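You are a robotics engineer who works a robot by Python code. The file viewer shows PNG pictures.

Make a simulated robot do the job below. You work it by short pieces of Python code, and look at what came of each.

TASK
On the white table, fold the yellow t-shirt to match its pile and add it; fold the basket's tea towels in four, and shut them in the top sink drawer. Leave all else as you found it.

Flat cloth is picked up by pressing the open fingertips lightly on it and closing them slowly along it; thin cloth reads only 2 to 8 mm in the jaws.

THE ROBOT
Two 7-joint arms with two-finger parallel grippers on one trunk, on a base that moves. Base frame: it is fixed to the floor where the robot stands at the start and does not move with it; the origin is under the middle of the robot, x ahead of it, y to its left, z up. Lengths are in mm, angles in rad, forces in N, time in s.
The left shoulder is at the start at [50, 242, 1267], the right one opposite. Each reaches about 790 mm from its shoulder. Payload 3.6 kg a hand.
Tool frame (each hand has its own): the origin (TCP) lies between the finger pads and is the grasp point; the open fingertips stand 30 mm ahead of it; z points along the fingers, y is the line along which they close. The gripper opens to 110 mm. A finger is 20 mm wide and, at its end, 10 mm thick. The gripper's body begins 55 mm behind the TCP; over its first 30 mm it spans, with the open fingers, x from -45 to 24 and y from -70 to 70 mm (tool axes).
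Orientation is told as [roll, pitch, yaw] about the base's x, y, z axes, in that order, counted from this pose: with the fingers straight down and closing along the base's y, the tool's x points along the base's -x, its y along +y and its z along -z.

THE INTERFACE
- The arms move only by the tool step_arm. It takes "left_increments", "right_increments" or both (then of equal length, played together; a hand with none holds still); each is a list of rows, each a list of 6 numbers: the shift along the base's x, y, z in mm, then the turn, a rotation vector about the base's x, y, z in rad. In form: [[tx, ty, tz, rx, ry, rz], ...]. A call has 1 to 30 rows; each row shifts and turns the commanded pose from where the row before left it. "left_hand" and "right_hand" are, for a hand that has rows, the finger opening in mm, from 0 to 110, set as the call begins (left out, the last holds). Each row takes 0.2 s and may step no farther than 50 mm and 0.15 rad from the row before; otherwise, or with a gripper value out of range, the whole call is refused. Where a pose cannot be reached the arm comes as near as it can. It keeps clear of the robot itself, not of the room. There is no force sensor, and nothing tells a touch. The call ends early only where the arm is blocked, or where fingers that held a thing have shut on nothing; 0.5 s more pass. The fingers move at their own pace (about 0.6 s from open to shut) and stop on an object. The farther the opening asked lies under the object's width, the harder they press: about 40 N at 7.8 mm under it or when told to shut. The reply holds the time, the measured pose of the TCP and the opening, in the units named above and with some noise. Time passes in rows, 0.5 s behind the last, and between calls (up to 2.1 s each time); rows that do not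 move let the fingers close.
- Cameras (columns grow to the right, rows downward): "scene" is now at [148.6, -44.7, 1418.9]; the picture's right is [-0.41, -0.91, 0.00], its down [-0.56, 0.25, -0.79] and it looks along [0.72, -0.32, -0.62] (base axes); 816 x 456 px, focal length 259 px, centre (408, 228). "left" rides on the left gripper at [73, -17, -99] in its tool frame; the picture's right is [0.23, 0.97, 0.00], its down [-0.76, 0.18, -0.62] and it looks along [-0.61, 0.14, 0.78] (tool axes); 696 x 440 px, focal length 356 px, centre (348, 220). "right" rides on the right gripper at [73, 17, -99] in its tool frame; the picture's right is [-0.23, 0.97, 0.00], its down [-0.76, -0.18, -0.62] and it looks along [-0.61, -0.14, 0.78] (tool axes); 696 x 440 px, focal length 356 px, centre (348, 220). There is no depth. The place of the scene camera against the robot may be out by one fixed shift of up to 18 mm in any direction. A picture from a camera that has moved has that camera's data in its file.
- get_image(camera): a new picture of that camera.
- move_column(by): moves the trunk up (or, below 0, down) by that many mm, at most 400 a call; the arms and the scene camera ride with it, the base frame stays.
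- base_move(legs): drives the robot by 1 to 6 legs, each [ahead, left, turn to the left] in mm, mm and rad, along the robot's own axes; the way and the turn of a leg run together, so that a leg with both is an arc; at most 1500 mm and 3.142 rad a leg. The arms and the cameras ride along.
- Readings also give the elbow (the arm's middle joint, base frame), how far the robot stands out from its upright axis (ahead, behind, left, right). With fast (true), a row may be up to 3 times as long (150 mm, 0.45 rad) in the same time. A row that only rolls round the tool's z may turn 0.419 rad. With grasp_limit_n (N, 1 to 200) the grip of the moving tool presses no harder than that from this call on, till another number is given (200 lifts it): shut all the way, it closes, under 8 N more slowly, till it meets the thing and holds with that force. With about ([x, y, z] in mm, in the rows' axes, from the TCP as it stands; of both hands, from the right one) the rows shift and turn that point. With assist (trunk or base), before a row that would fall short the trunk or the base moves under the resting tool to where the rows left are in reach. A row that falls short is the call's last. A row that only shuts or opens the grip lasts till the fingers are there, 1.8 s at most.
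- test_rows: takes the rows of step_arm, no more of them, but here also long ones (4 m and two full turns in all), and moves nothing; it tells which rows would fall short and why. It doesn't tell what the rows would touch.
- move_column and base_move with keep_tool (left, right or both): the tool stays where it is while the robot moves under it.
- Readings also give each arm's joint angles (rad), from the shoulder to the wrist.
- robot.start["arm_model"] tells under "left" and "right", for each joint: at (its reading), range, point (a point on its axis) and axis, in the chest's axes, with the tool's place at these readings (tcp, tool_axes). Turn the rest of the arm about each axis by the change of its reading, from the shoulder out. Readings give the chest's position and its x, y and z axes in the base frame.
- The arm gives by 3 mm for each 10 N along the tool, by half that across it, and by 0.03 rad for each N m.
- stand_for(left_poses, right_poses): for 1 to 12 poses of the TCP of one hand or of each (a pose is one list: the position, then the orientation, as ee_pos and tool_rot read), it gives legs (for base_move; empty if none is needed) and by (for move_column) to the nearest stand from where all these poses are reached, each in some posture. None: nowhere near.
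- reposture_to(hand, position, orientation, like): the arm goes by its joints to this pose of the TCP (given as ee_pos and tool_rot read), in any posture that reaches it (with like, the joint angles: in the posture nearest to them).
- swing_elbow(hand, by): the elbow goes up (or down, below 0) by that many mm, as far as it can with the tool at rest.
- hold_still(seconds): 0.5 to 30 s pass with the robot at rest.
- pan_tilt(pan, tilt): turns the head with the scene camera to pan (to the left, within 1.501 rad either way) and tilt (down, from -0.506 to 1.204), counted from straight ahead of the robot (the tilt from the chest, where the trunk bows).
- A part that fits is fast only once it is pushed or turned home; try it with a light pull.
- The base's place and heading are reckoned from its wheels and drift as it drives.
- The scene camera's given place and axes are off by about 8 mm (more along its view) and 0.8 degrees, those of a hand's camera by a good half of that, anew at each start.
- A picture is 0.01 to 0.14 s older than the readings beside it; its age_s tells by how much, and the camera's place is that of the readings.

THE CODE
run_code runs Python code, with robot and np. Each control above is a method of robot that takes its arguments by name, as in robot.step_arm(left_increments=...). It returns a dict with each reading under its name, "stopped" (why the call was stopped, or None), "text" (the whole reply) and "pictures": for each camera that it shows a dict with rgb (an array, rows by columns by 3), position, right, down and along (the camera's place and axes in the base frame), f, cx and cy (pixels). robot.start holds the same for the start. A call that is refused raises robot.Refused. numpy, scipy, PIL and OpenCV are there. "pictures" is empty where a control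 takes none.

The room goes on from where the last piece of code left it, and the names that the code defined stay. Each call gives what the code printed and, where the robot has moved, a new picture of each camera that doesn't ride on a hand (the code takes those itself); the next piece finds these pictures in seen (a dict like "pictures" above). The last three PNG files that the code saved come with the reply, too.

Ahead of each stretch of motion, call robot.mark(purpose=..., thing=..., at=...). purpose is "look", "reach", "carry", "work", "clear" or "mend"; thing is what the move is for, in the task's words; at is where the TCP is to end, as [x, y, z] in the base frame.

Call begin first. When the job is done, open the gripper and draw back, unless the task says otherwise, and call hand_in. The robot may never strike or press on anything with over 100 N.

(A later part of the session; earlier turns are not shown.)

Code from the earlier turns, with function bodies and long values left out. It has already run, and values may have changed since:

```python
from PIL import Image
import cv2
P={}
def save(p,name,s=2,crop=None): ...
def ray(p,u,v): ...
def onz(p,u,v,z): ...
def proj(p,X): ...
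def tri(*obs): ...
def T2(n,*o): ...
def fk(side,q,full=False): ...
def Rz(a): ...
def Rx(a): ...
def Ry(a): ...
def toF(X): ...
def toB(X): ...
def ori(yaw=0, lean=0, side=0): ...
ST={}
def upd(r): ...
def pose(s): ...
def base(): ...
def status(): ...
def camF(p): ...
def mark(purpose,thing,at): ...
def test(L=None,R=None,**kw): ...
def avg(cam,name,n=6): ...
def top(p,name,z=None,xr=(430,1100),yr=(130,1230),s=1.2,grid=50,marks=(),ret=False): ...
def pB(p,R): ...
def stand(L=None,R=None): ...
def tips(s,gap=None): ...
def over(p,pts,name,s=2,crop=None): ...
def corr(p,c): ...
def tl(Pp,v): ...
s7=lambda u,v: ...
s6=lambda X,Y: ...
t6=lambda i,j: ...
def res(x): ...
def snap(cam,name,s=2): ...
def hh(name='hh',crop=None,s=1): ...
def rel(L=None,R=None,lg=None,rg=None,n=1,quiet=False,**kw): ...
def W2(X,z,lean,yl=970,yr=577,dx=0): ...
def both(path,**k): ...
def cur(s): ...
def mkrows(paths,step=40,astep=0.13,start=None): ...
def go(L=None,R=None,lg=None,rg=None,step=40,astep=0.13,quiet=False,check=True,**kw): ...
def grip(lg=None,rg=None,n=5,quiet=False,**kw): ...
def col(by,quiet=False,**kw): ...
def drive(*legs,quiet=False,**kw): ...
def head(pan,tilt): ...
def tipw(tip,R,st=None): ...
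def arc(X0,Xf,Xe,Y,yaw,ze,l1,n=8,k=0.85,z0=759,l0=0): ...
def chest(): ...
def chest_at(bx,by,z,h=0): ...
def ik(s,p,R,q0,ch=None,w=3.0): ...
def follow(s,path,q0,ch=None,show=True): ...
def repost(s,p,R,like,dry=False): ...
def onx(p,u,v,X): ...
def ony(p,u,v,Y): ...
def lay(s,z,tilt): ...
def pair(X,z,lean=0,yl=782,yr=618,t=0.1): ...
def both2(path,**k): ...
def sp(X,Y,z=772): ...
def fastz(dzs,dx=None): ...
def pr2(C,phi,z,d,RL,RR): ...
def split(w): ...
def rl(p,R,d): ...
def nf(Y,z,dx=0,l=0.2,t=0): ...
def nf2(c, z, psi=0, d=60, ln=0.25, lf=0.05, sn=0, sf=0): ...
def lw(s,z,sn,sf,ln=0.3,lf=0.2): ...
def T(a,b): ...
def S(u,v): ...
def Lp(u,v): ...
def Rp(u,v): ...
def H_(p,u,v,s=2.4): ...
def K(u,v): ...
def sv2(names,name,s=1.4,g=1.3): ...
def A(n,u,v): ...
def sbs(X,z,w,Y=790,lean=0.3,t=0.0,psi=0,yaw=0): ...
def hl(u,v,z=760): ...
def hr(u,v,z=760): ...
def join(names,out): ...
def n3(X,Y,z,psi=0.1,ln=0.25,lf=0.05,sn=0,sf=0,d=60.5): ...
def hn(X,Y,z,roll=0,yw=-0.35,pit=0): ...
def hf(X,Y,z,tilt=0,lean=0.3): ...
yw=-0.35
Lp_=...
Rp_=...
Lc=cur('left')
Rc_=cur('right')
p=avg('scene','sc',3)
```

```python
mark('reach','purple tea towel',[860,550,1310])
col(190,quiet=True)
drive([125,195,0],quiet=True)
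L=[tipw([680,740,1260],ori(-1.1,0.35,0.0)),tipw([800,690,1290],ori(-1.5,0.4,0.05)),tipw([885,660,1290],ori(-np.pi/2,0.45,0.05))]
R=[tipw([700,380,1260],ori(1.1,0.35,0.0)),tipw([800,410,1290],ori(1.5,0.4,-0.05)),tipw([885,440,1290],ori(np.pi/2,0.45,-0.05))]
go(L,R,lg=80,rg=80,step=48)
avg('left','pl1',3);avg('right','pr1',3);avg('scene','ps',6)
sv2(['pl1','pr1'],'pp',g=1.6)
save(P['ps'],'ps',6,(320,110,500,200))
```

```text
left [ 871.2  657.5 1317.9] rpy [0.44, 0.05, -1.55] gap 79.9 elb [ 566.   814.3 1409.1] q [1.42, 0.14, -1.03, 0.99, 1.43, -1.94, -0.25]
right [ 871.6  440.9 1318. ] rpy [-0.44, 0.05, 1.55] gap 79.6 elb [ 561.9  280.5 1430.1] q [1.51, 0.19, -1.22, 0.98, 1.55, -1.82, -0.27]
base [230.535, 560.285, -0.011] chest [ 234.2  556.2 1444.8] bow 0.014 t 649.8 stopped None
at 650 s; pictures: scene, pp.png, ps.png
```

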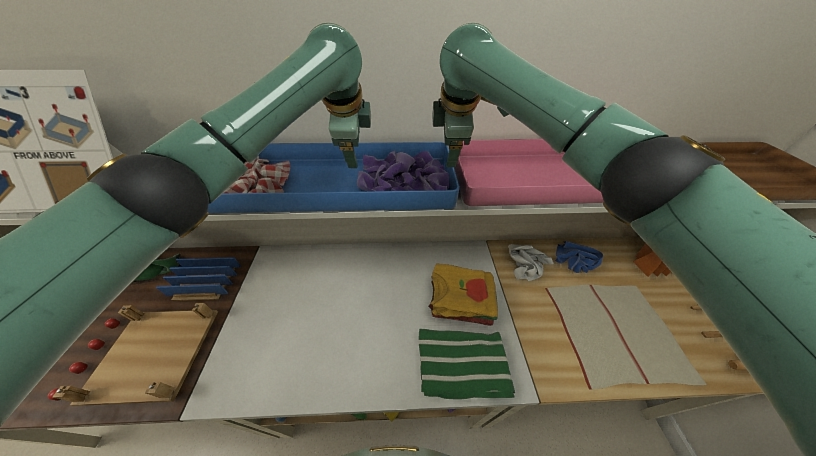

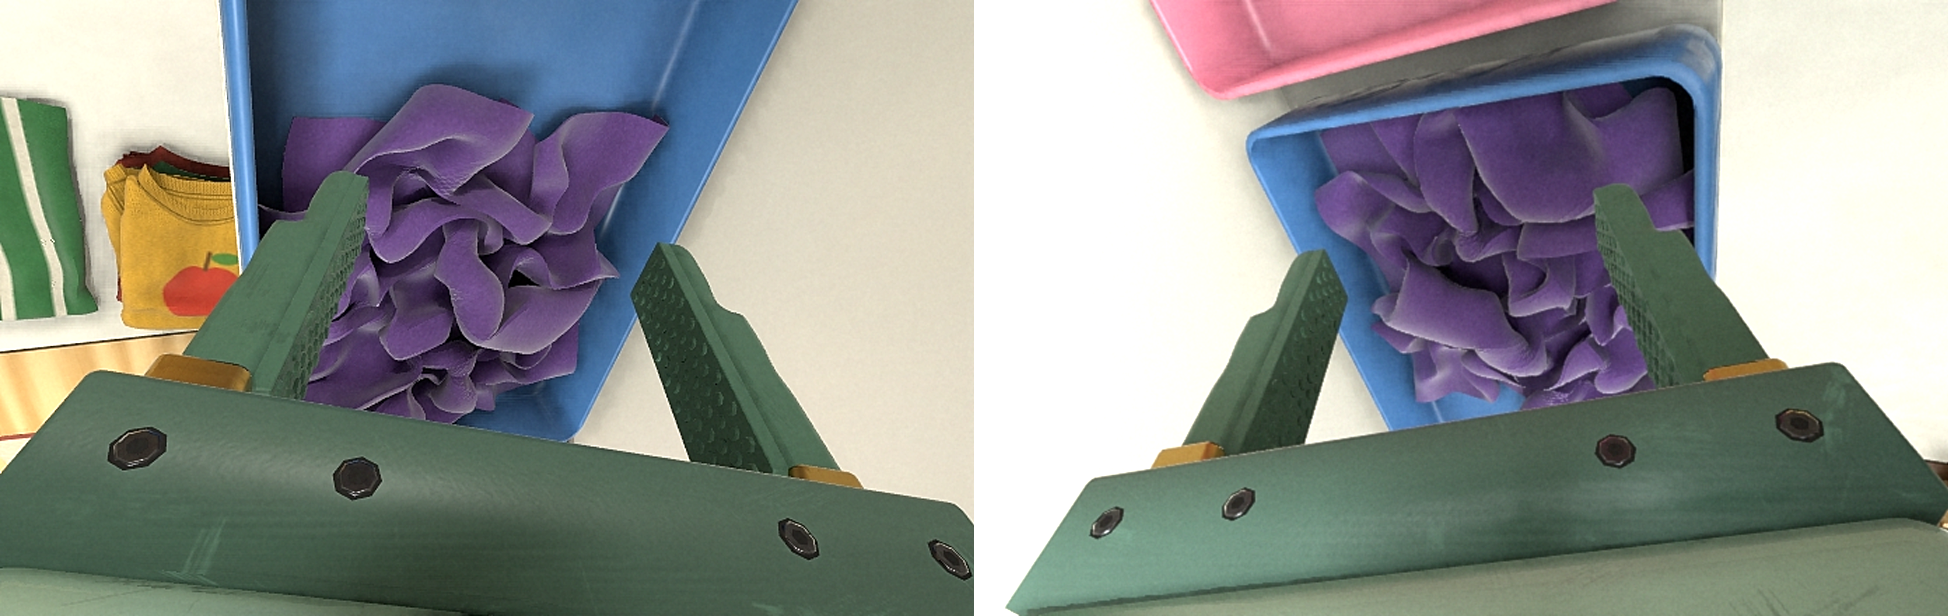

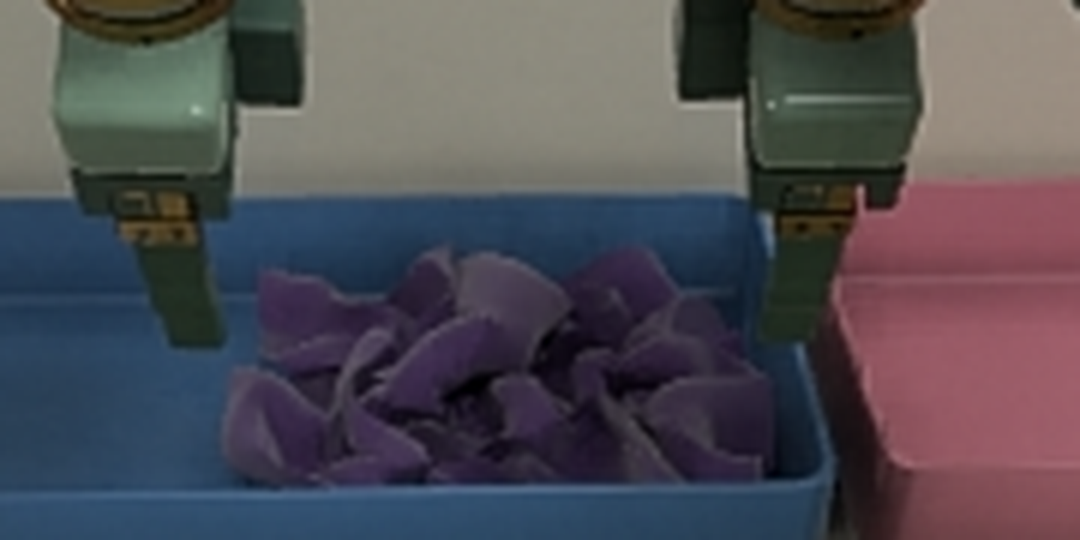

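```python
go([tipw([880,645,1268],ori(-np.pi/2,0.3,0.15))],[tipw([885,475,1268],ori(np.pi/2,0.3,-0.2))],step=48,quiet=True)
avg('left','pl2',4);avg('right','pr2',4)
def zoom(items,name,g=1.8):
    ims=[np.clip(cv2.resize(P[n]['rgb'][c[1]:c[3],c[0]:c[2]],None,fx=s,fy=s,interpolation=cv2.INTER_CUBIC)*g,0,255).astype(np.uint8) for n,c,s in items]
    h=max(i.shape[0] for i in ims); Image.fromarray(np.hstack([np.pad(i,((0,h-i.shape[0]),(0,0),(0,0))) for i in ims])).save(name+'.png')
zoom([('pl1',(140,30,380,270),4),('pl2',(140,30,380,270),4)],'zl',2.2)
zoom([('pr1',(330,0,570,240),4),('pr2',(330,0,570,240),4)],'zr',2.2)
```

```text
at 652 s; pictures: scene, zl.png, zr.png
```

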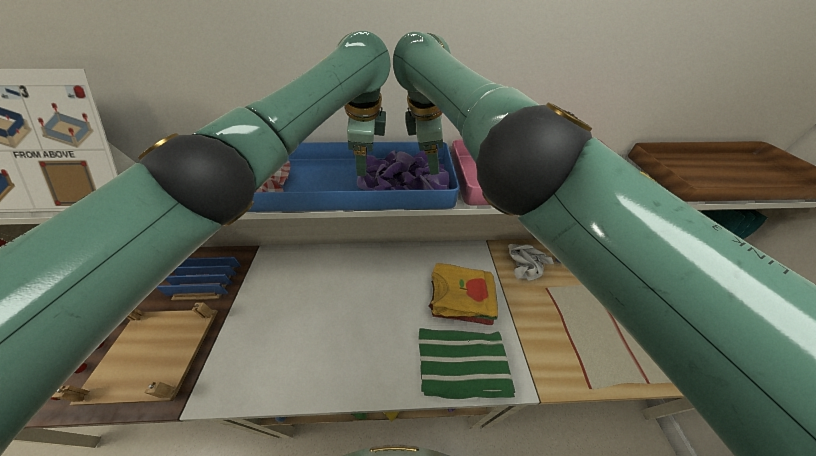

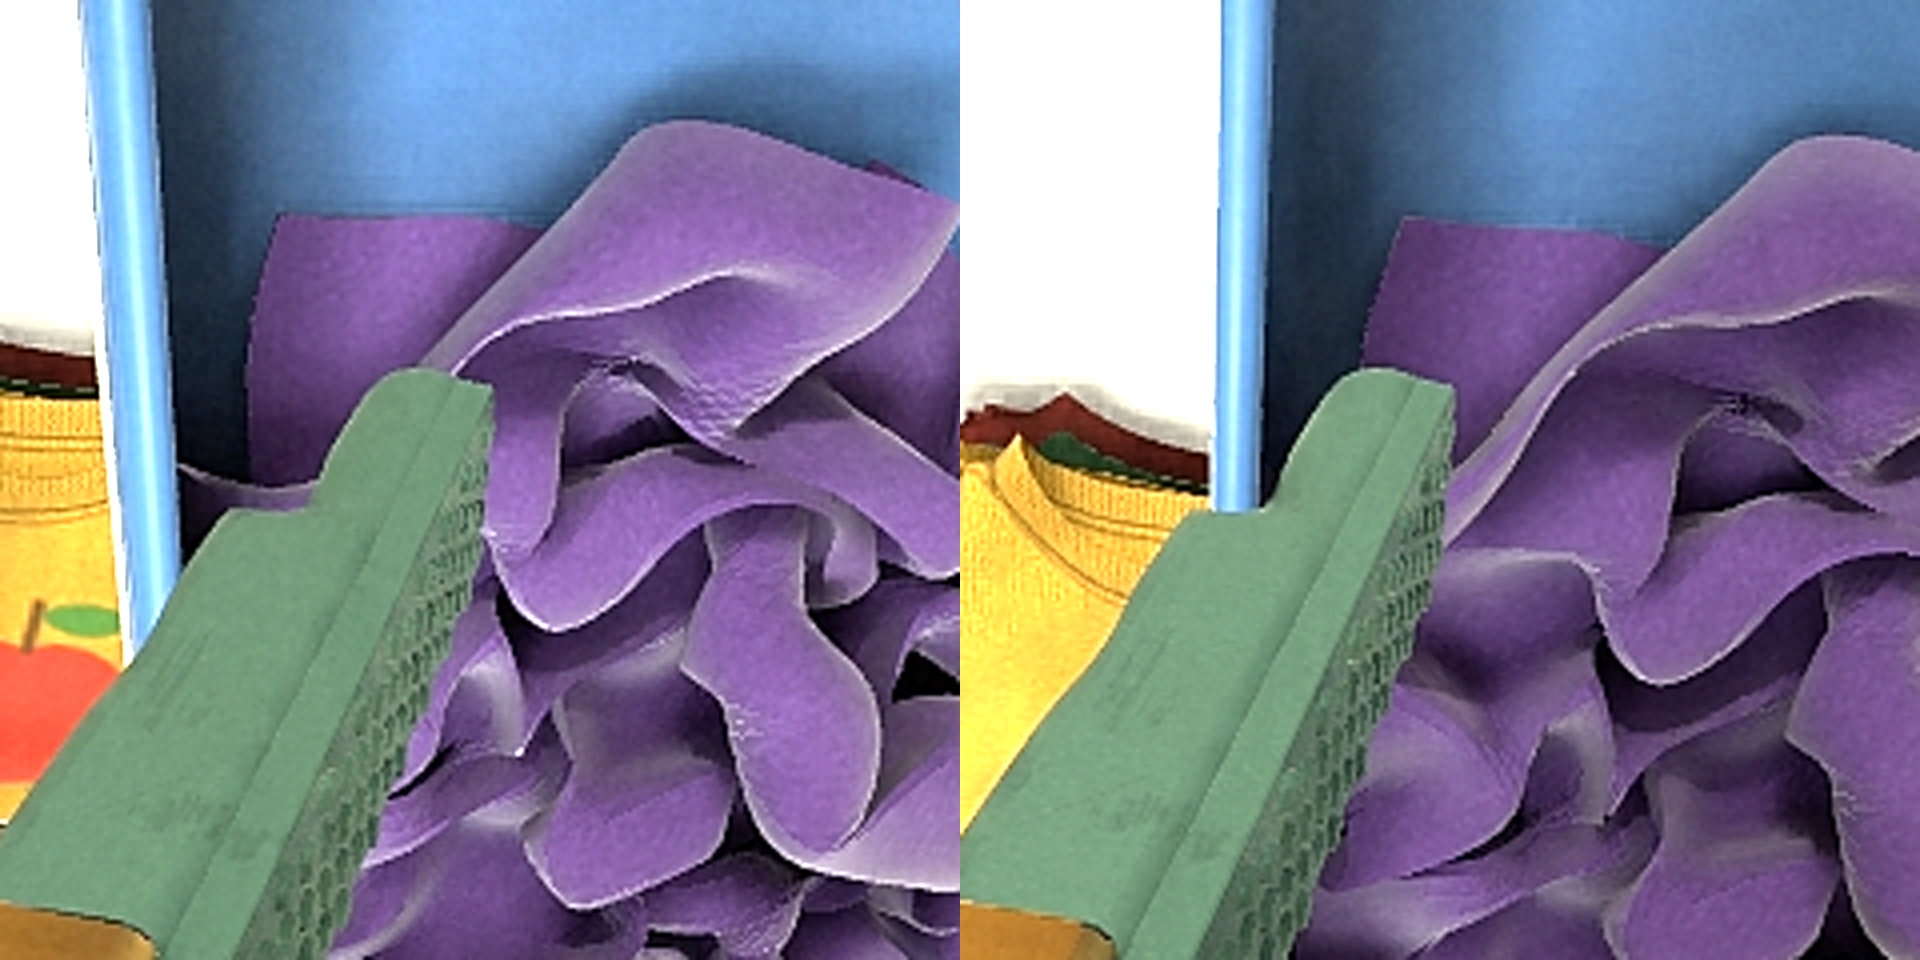

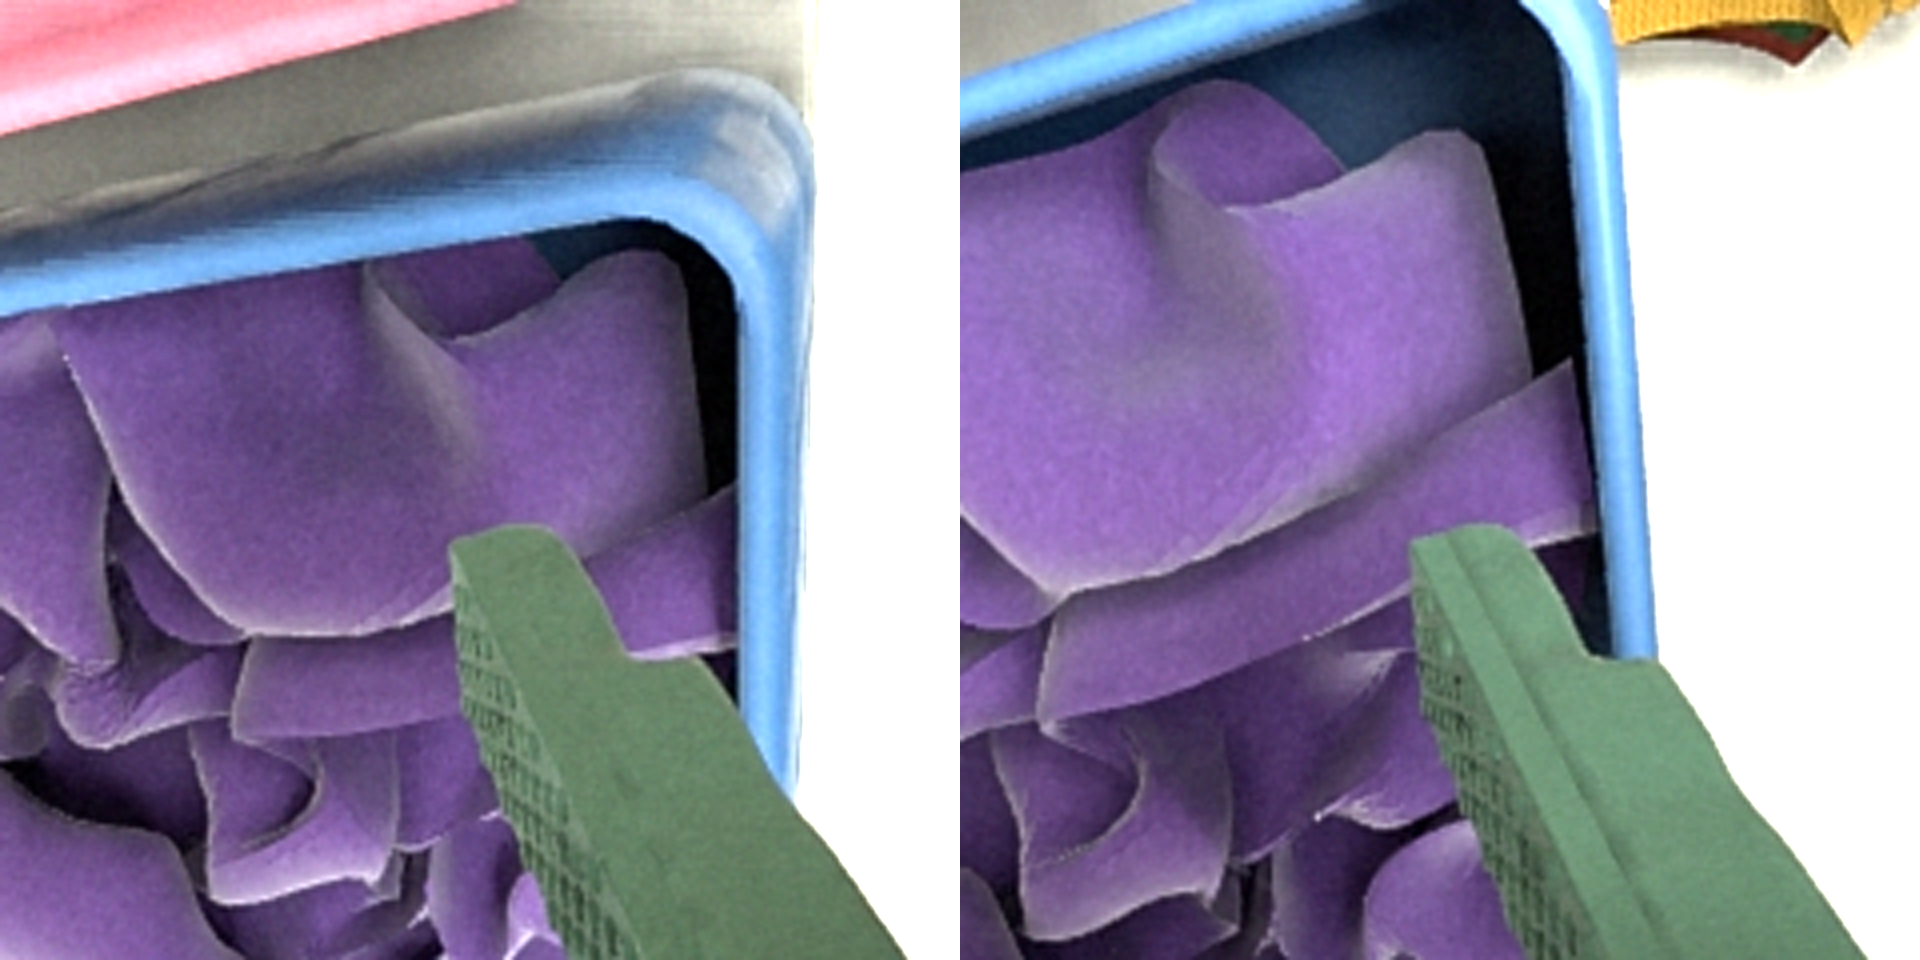

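```python
def Z(n,u,v,c,s=4,off=0): return (P[n],c[0]+(u-off)/s,c[1]+v/s)
cl=(140,30);cr=(330,0)
def L1(u,v): return Z('pl1',u,v,cl)
def L2(u,v): return Z('pl2',u,v,cl,off=960)
def R1(u,v): return Z('pr1',u,v,cr)
def R2(u,v): return Z('pr2',u,v,cr,off=960)
def SS(u,v): return (P['ps'],320+u/6,110+v/6)
print('NL',tri(L1(280,215),L2(1405,217)),onz(*L2(1405,217),1164).round(),onz(*L1(280,215),1164).round())
print('NL edge',[onz(*L1(u,v),1164).round() for u,v in[(250,350),(250,480),(530,228)]])
print('over flap',tri(L1(690,122),L2(1840,136)),tri(L1(520,325),L2(1660,328)),tri(L1(625,365),L2(1745,402)))
print('NR',tri(R1(678,262),R2(1478,143)),tri(R1(678,262),R2(1478,143),SS(762,458)))
print('NR2',tri(R1(630,250),R2(1430,131)))
print('NR notch',tri(R1(450,342),R2(1228,210)))
print('pleat',tri(R1(245,637),R2(1060,595)),tri(R1(735,645),R2(1595,525)))
print('near edge',[onz(*R2(1530,375),z).round() for z in(1165,1180)],[onz(*R1(705,497),z).round() for z in(1165,1180)])
print('rim inner',[onz(*R2(u,v),1213).round() for u,v in[(1565,80),(1600,500),(1380,2),(1000,122)]],[onz(*L2(u,v),1213).round() for u,v in[(1272,20),(1258,480)]])
```

```text
NL (array([ 846.8,  646.9, 1165.1]), [array([ 0.3, -0. ]), array([-0.4,  0. ])]) [ 847.  647. 1164.] [ 847.  646. 1164.]
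NL edge [array([ 843.,  625., 1164.]), array([ 842.,  602., 1164.]), array([ 885.,  648., 1164.])]
over flap (array([ 903.1,  671.2, 1180.1]), [array([0.6, 0.1]), array([-0.6, -0. ])]) (array([ 875.2,  645.6, 1199.3]), [array([2.6, 0.1]), array([-2.7, -0.2])]) (array([ 901.1,  629.1, 1172.9]), [array([-0.3,  0. ]), array([0.3, 0. ])])
NR (array([ 841.9,  434.5, 1173. ]), [array([-1.3, -0. ]), array([ 1.4, -0.1])]) (array([ 840. ,  432.6, 1209.5]), [array([-7.7, 18.3]), array([-1.1,  0.6]), array([3.3, 1.8])])
NR2 (array([ 847.9,  431.6, 1175. ]), [array([-0.9, -0. ]), array([ 1. , -0.1])])
NR notch (array([ 869.2,  434.2, 1200.1]), [array([-3.4,  0.2]), array([ 3.7, -0.4])])
pleat (array([ 906.1,  481.4, 1199.5]), [array([0.5, 0. ]), array([-0.5,  0. ])]) (array([ 829.3,  479.9, 1203.5]), [array([-0.4, -0.1]), array([0.5, 0. ])])
near edge [array([ 839.,  467., 1165.]), array([ 838.,  464., 1180.])] [array([ 838.,  474., 1165.]), array([ 836.,  468., 1180.])]
rim inner [array([ 830.,  428., 1213.]), array([ 829.,  474., 1213.]), array([ 848.,  416., 1213.]), array([ 894.,  418., 1213.])] [array([ 826.,  674., 1213.]), array([ 827.,  624., 1213.])]
at 652 s; pictures: none, as the robot has not moved
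```

```python
go([tipw([868,655,1255],ori(-0.75,0.22,0.05))],[tipw([868,465,1255],ori(0.75,0.22,-0.15))],lg=42,rg=34,astep=0.145,quiet=True)
avg('left','pl3',4);avg('right','pr3',4)
print(P['pr1']['position'].round(),P['pr2']['position'].round(),P['pr3']['position'].round())
zoom([('pl3',(200,30,520,270),3),('pr3',(200,30,520,270),3)],'z3',2.0)
```

```text
Traceback (most recent call last):
  File "code166", line 1, in <module>
    go([tipw([868,655,1255],ori(-0.75,0.22,0.05))],[tipw([868,465,1255],ori(0.75,0.22,-0.15))],lg=42,rg=34,astep=0.145,quiet=True)
    ~~^^^^^^^^^^^^^^^^^^^^^^^^^^^^^^^^^^^^^^^^^^^^^^^^^^^^^^^^^^^^^^^^^^^^^^^^^^^^^^^^^^^^^^^^^^^^^^^^^^^^^^^^^^^^^^^^^^^^^^^^^^^^
  File "code22", line 24, in go
    if 'every row is in reach' not in t: raise RuntimeError(t)
                                         ^^^^^^^^^^^^^^^^^^^^^
RuntimeError: right hand would fall short: row 1 (row 1: the arm is stretched; short by 21.0 mm and 0.82 rad; another posture of the arm reaches the last pose; with assist the robot looks for a place from which the rows are in reach)
at 652 s; pictures: scene
```

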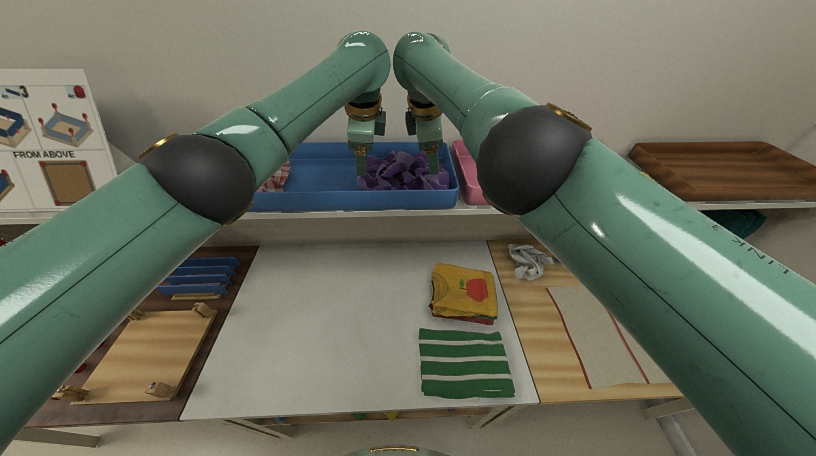

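```python
status()
Lp_=[tipw([858,658,1255],ori(-0.75,0.25,0.0))];Rp_=[tipw([856,462,1255],ori(0.75,0.25,-0.08))]
print(test(Lp_,Rp_))
go(Lp_,Rp_,lg=42,rg=60,astep=0.145)
avg('left','pl3',4);avg('right','pr3',4)
print(P['pr1']['position'].round(),P['pr2']['position'].round(),P['pr3']['position'].round())
zoom([('pl3',(200,30,520,270),3),('pr3',(200,30,520,270),3)],'z3',2.0)
```

```text
left [ 871.2  638.5 1295.9] rpy [0.31, 0.14, -1.52] gap 79.9 elb [ 565.1  749.7 1429.8] q [1.5, -0.06, -1.05, 0.6, 1.44, -1.96, -0.34]
right [ 874.2  479.2 1296. ] rpy [-0.31, 0.19, 1.51] gap 79.6 elb [ 540.2  434.  1466.1] q [1.62, -0.31, -1.15, 0.08, 1.39, -1.73, -0.62]
base [230.535, 560.285, -0.011] chest [ 234.1  556.2 1442.7] bow 0.014 t 651.8 stopped None
every row is in reach
left [ 850.6  656.5 1285.5] rpy [0.17, -0.18, -0.76] gap 41.8 elb [ 565.1  804.9 1397. ] q [1.38, 0.11, -0.95, 0.9, 1.56, -2.07, 0.57]
right [ 847.9  463.1 1284.4] rpy [-0.23, -0.13, 0.75] gap 60.0 elb [ 563.5  321.3 1417. ] q [1.46, 0.06, -1.13, 0.82, 1.62, -2.02, 0.59]
base [230.535, 560.285, -0.011] chest [ 234.1  555.9 1444.2] bow 0.014 t 653.6 stopped None
[ 811.  368. 1402.] [ 823.  422. 1397.] [ 756.  432. 1365.]
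at 654 s; pictures: scene, z3.png
```

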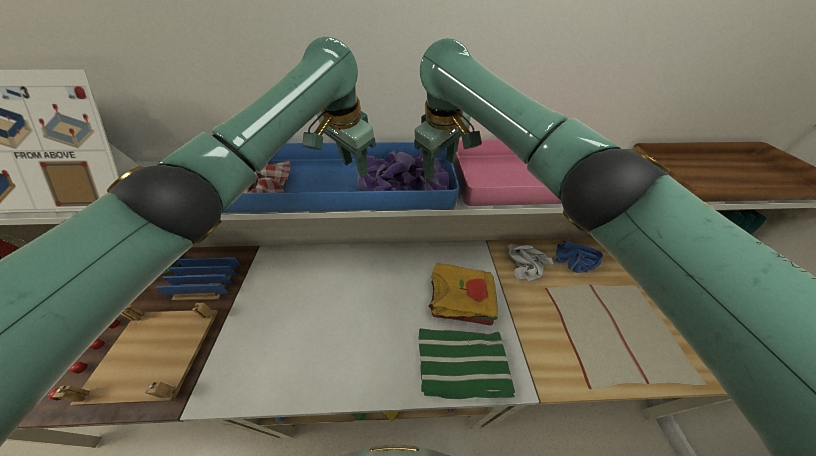

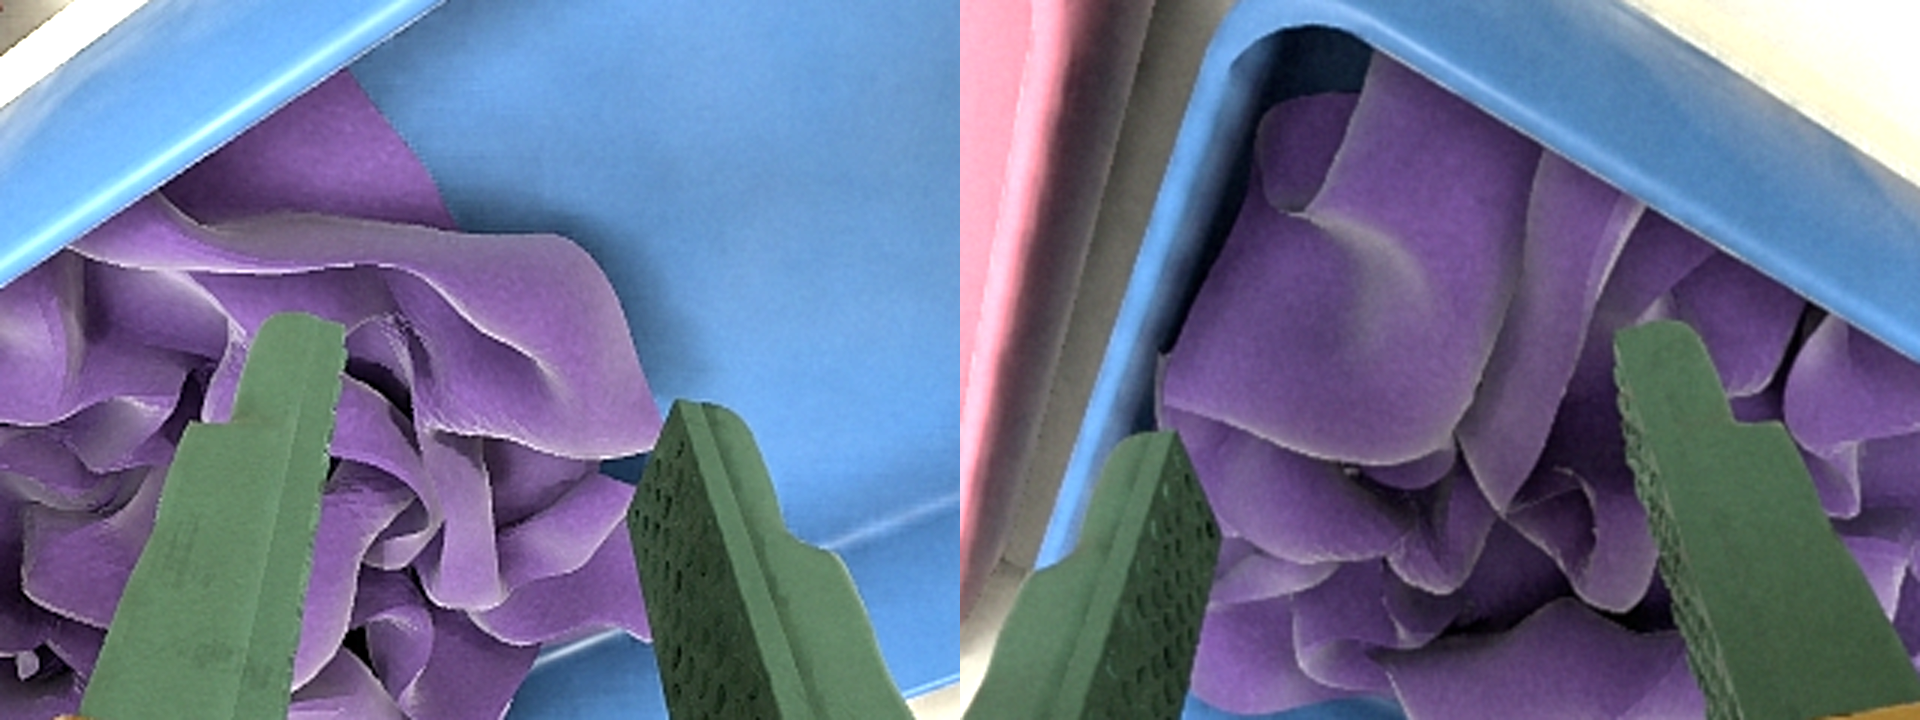

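```python
def R3(u,v): return Z('pr3',u,v,(200,30),3,960)
def L3(u,v): return Z('pl3',u,v,(200,30),3,0)
print('notch',tri(R1(450,342),R2(1228,210),R3(1312,212)))
print('lobe top',tri(R1(372,275),R2(1155,165),R3(1270,205)))
print('lobe end',tri(R2(1330,150),R3(1345,95)))
print('pleat tip',tri(R1(245,637),R2(1060,595),R3(1457,435)))
print('pleat end',tri(R1(233,738),R2(1042,722),R3(1503,512)))
for z in(1170,1185,1200): print(z,'sil',[onz(*R3(u,v),z).round() for u,v in[(1372,55),(1350,130)]],[onz(*R2(u,v),z).round() for u,v in[(1430,131),(1345,175)]],[onz(*R1(u,v),z).round() for u,v in[(630,250),(560,285)]],'scene',onz(*SS(762,458),z).round(),onz(*SS(700,458),z).round())
for z in(1170,1185,1200): print(z,'pleat edge',[onz(*R3(u,v),z).round() for u,v in[(1543,150),(1520,280),(1645,205)]],[onz(*R2(u,v),z).round() for u,v in[(1570,360),(1400,470),(1595,525)]])
print('left flap',[onz(*L3(u,v),1185).round() for u,v in[(160,190),(210,225),(300,213),(455,232)]],onz(*L3(345,72),1165).round())
```

```text
notch (array([ 870.2,  435.4, 1196.4]), [array([-3.3,  0.2]), array([3.7, 1.6]), array([-1.5, -1.1])])
lobe top (array([ 883.8,  428.4, 1182.1]), [array([-1. , -0.9]), array([1.9, 1.8]), array([-1.1, -0. ])])
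lobe end (array([ 863.2,  431.8, 1167.5]), [array([0. , 1.2]), array([-0.9, -0.8])])
pleat tip (array([ 912.2,  487.8, 1184.3]), [array([ 1.3, -2.5]), array([0.5, 2.6]), array([-1.2,  1.4])])
pleat end (array([ 914.6,  504. , 1196. ]), [array([-0.6, -0.7]), array([1.3, 0.8]), array([-0.4,  0.3])])
1170 sil [array([ 852.,  434., 1170.]), array([ 868.,  436., 1170.])] [array([ 849.,  432., 1170.]), array([ 861.,  435., 1170.])] [array([ 848.,  433., 1170.]), array([ 858.,  437., 1170.])] scene [ 900.  429. 1170.] [ 900.  456. 1170.]
1185 sil [array([ 845.,  433., 1185.]), array([ 859.,  436., 1185.])] [array([ 847.,  431., 1185.]), array([ 859.,  434., 1185.])] [array([ 846.,  429., 1185.]), array([ 855.,  433., 1185.])] scene [ 880.  433. 1185.] [ 880.  459. 1185.]
1200 sil [array([ 838.,  433., 1200.]), array([ 851.,  436., 1200.])] [array([ 846.,  430., 1200.]), array([ 856.,  433., 1200.])] [array([ 843.,  425., 1200.]), array([ 852.,  428., 1200.])] scene [ 860.  437. 1200.] [ 860.  463. 1200.]
1170 pleat edge [array([ 851.,  470., 1170.]), array([ 877.,  481., 1170.]), array([ 849.,  492., 1170.])] [array([ 833.,  465., 1170.]), array([ 858.,  477., 1170.]), array([ 831.,  490., 1170.])]
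1185 pleat edge [array([ 843.,  467., 1185.]), array([ 868.,  478., 1185.]), array([ 842.,  488., 1185.])] [array([ 832.,  462., 1185.]), array([ 856.,  474., 1185.]), array([ 830.,  485., 1185.])]
1200 pleat edge [array([ 836.,  464., 1200.]), array([ 859.,  474., 1200.]), array([ 835.,  483., 1200.])] [array([ 832.,  460., 1200.]), array([ 853.,  470., 1200.]), array([ 830.,  481., 1200.])]
left flap [array([ 840.,  612., 1185.]), array([ 850.,  615., 1185.]), array([ 857.,  629., 1185.]), array([ 876.,  651., 1185.])] [ 849.  646. 1165.]
at 654 s; pictures: none, as the robot has not moved
```

```python
RL=ori(0,0.15,-0.03);RR=ori(0,0.15,0)
Lp_=[tipw([856,668,1222],RL),tipw([856,668,1173],RL,16),tipw([856,632,1172],RL,12)]
Rp_=[tipw([853,454,1222],RR),tipw([853,453,1178],RR,16),tipw([853,465,1177],RR,12)]
print(test(Lp_,Rp_))
go(Lp_,Rp_,lg=40,rg=20,astep=0.145,quiet=True)
grip(None,44,n=1,quiet=True)
go([tipw([856,632,1161],RL)],[tipw([853,465,1161],RR)],step=6)
hh(s=1.3)
```

```text
every row is in reach
left [ 851.3  631.7 1194.8] rpy [-0.02, -0.16, -0.0] gap 38.8 elb [ 558.5  755.9 1378. ] q [1.31, -0.05, -0.96, 0.56, 1.41, -1.81, 1.07]
right [ 847.4  465.4 1195.5] rpy [0.0, -0.15, -0.0] gap 43.9 elb [ 557.4  339.5 1382.2] q [1.34, -0.0, -1.11, 0.61, 1.54, -1.8, 1.1]
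base [230.535, 560.285, -0.011] chest [ 232.8  556.6 1444.3] bow 0.013 t 658.5 stopped None
at 658 s; pictures: scene, hh.png
```

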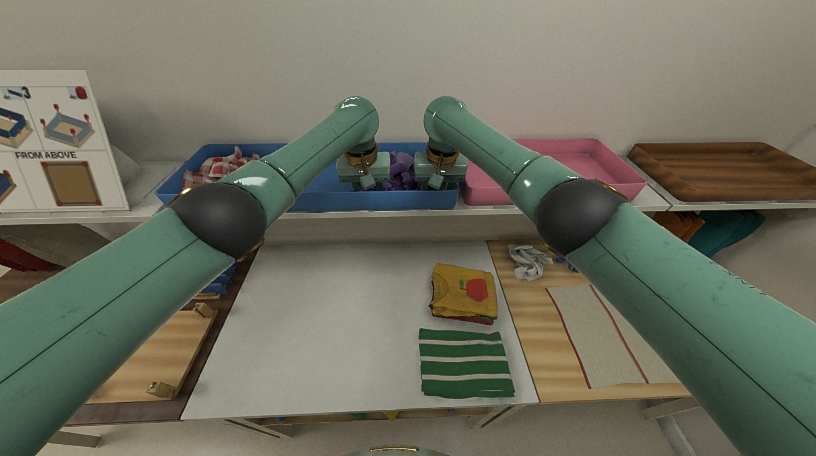

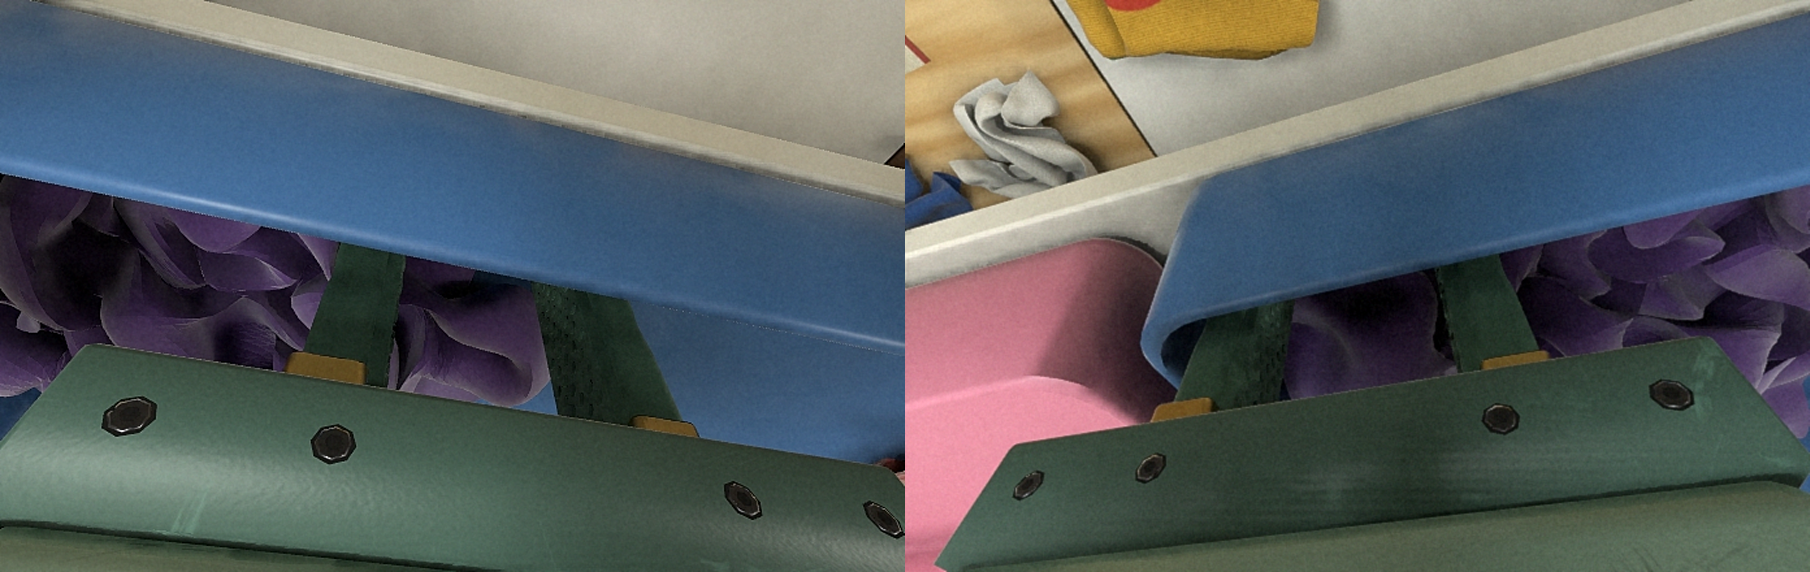

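```python
grip(0,0,n=4,grasp_limit_n=35)
if ST['left_finger_gap']>0.6 and ST['right_finger_gap']>0.6:
    mark('carry','purple tea towel out of the basket',[640,560,1560])
    go([tipw([858,634,1190],RL),tipw([858,645,1250],ori(0,0.25,0))],[tipw([855,466,1190],RR),tipw([857,466,1250],ori(0,0.25,0))],step=25)
hh(s=1.3)
```

```text
left [ 850.7  631.1 1195.5] rpy [-0.03, -0.16, -0.0] gap 0.9 elb [ 558.2  757.  1378. ] q [1.31, -0.05, -0.95, 0.57, 1.42, -1.82, 1.07]
right [ 847.6  465.1 1195.1] rpy [0.0, -0.15, 0.0] gap 3.1 elb [ 557.   342.4 1384. ] q [1.35, -0.02, -1.1, 0.58, 1.54, -1.8, 1.08]
base [230.535, 560.285, -0.011] chest [ 232.6  556.5 1444.1] bow 0.013 t 660.4 stopped None
left [ 850.3  644.2 1280.5] rpy [-0.0, -0.25, -0.0] gap 0.9 elb [ 565.2  794.9 1396. ] q [1.38, 0.08, -0.96, 0.87, 1.54, -2.04, 1.31]
right [ 849.1  466.2 1279.9] rpy [0.0, -0.25, -0.0] gap 2.9 elb [ 562.8  310.7 1411.9] q [1.44, 0.09, -1.12, 0.85, 1.64, -1.95, 1.29]
base [230.535, 560.285, -0.011] chest [ 234.   556.3 1444. ] bow 0.014 t 661.9 stopped None
at 662 s; pictures: scene, hh.png
```

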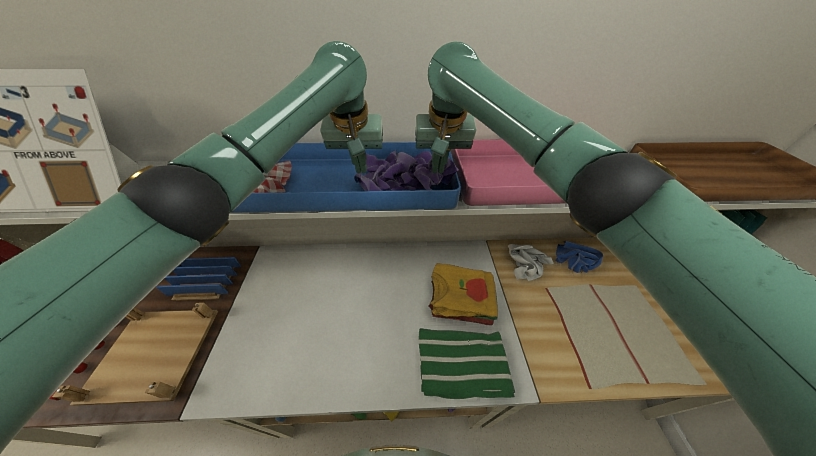

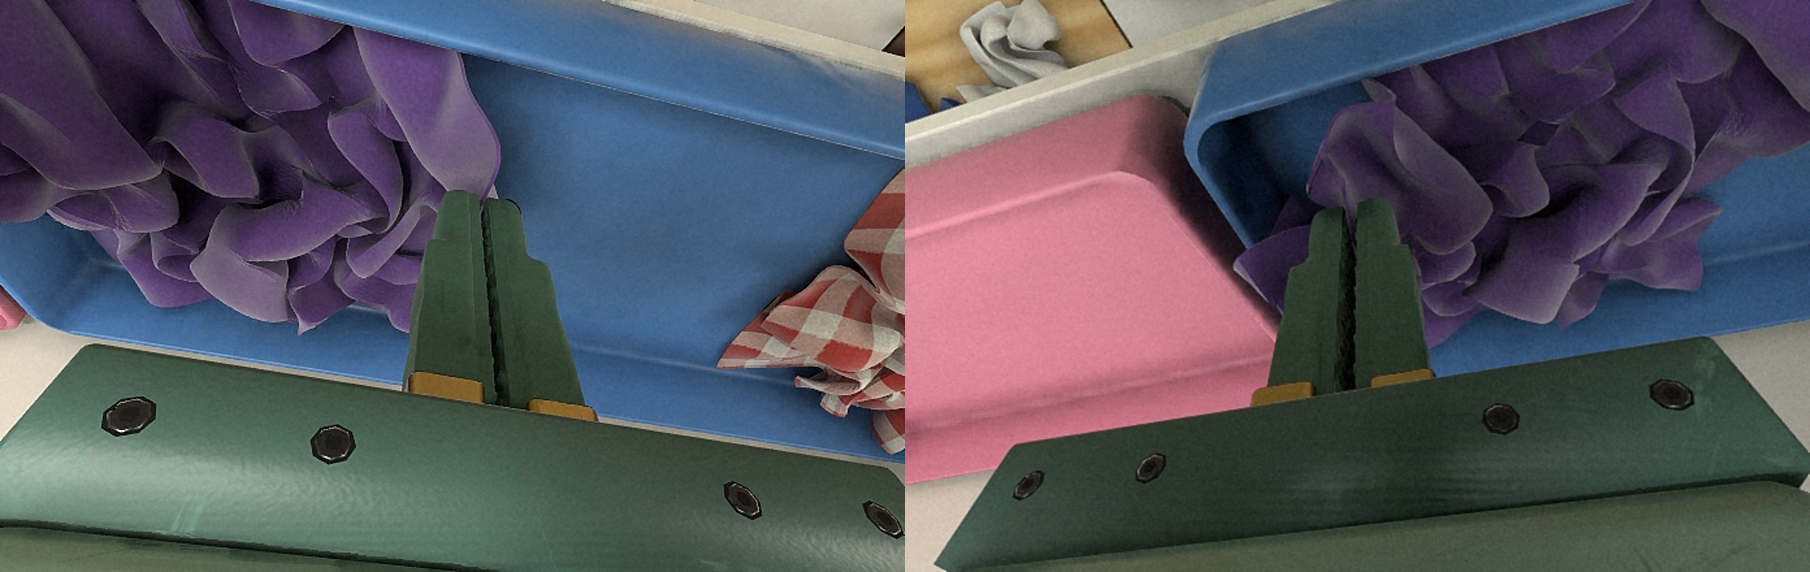

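```python
go([tipw([840,700,1380],ori(0,0.3,0))],[tipw([840,450,1380],ori(0,0.3,0))],step=30,quiet=True)
col(165)
p=snap('scene','sc',2)
hh(s=1.3)
```

```text
left [ 831.7  699.5 1573.5] rpy [-0.0, -0.3, 0.0] gap 0.9 elb [ 556.6  855.4 1647. ] q [1.65, 0.28, -1.17, 1.02, 1.96, -2.17, 1.44]
right [ 831.2  450.  1573.5] rpy [0.0, -0.3, -0.0] gap 2.9 elb [ 556.6  291.1 1647.9] q [1.65, 0.15, -1.13, 0.92, 1.91, -2.17, 1.44]
base [230.535, 560.285, -0.011] chest [ 229.9  556.3 1610.5] bow 0.001 t 667.1 stopped None
[-723.0, 40.0]
at 670 s; pictures: scene, sc.png, hh.png
```

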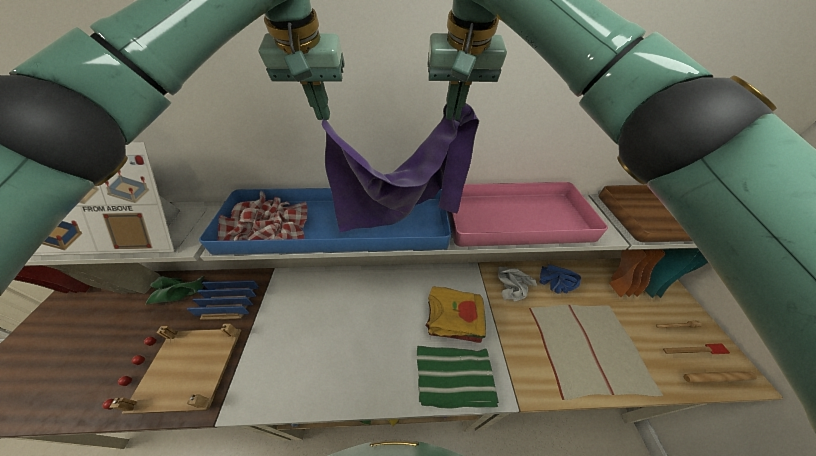

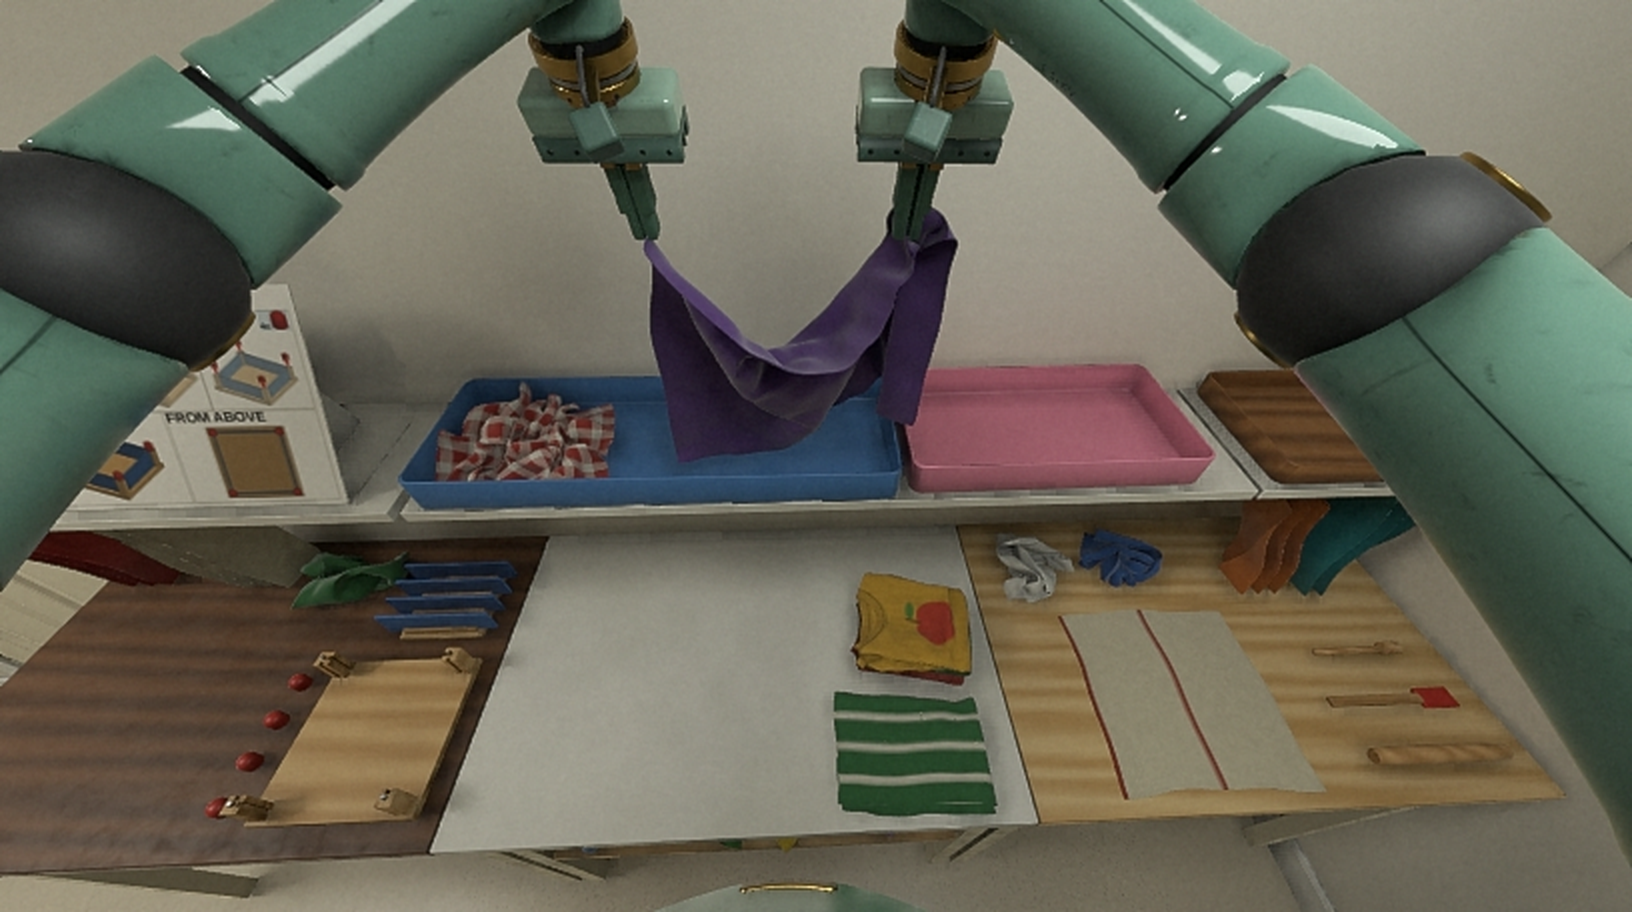

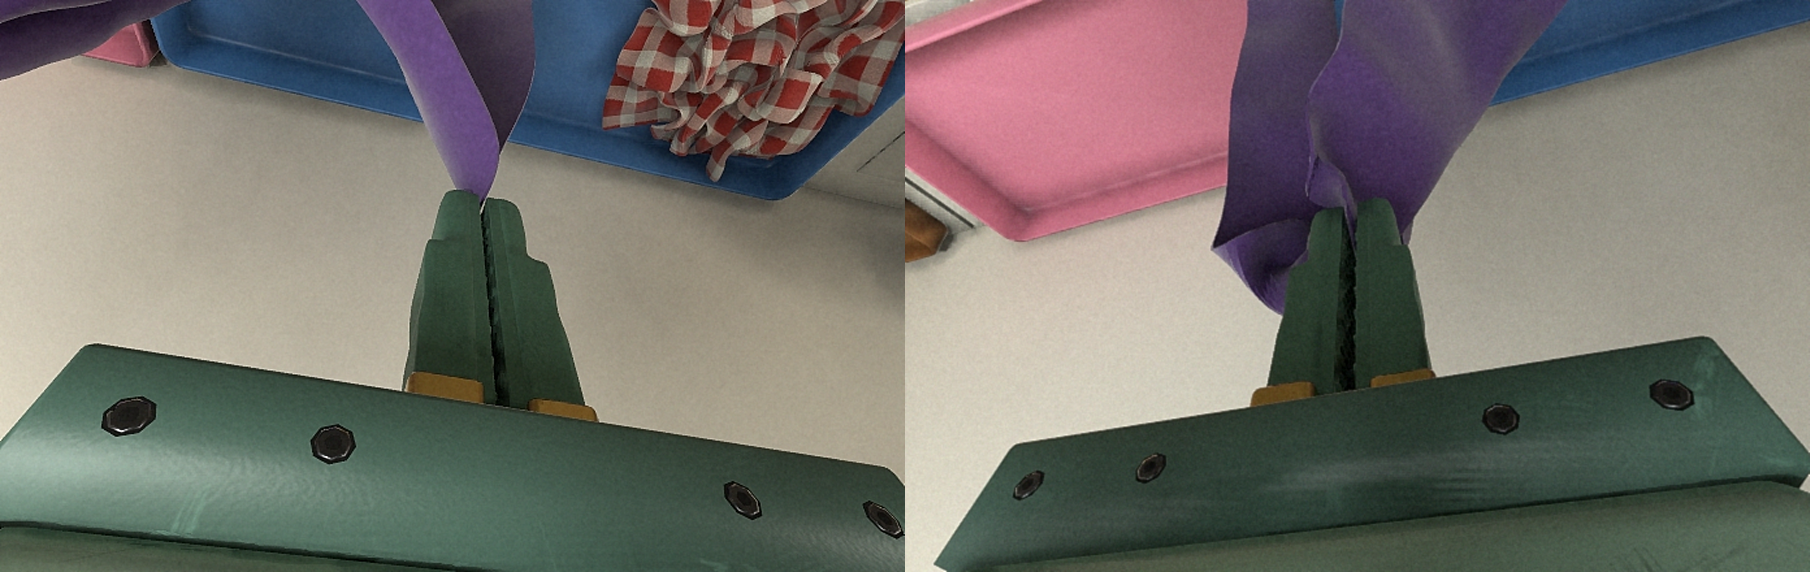

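```python
go(**split([sbs(780,1555,290,570),sbs(650,1530,390,565,lean=0.2)]),step=30,quiet=True)
p=snap('scene','sc',2)
hh(s=1.3)
```

```text
at 676 s; pictures: scene, sc.png, hh.png
```

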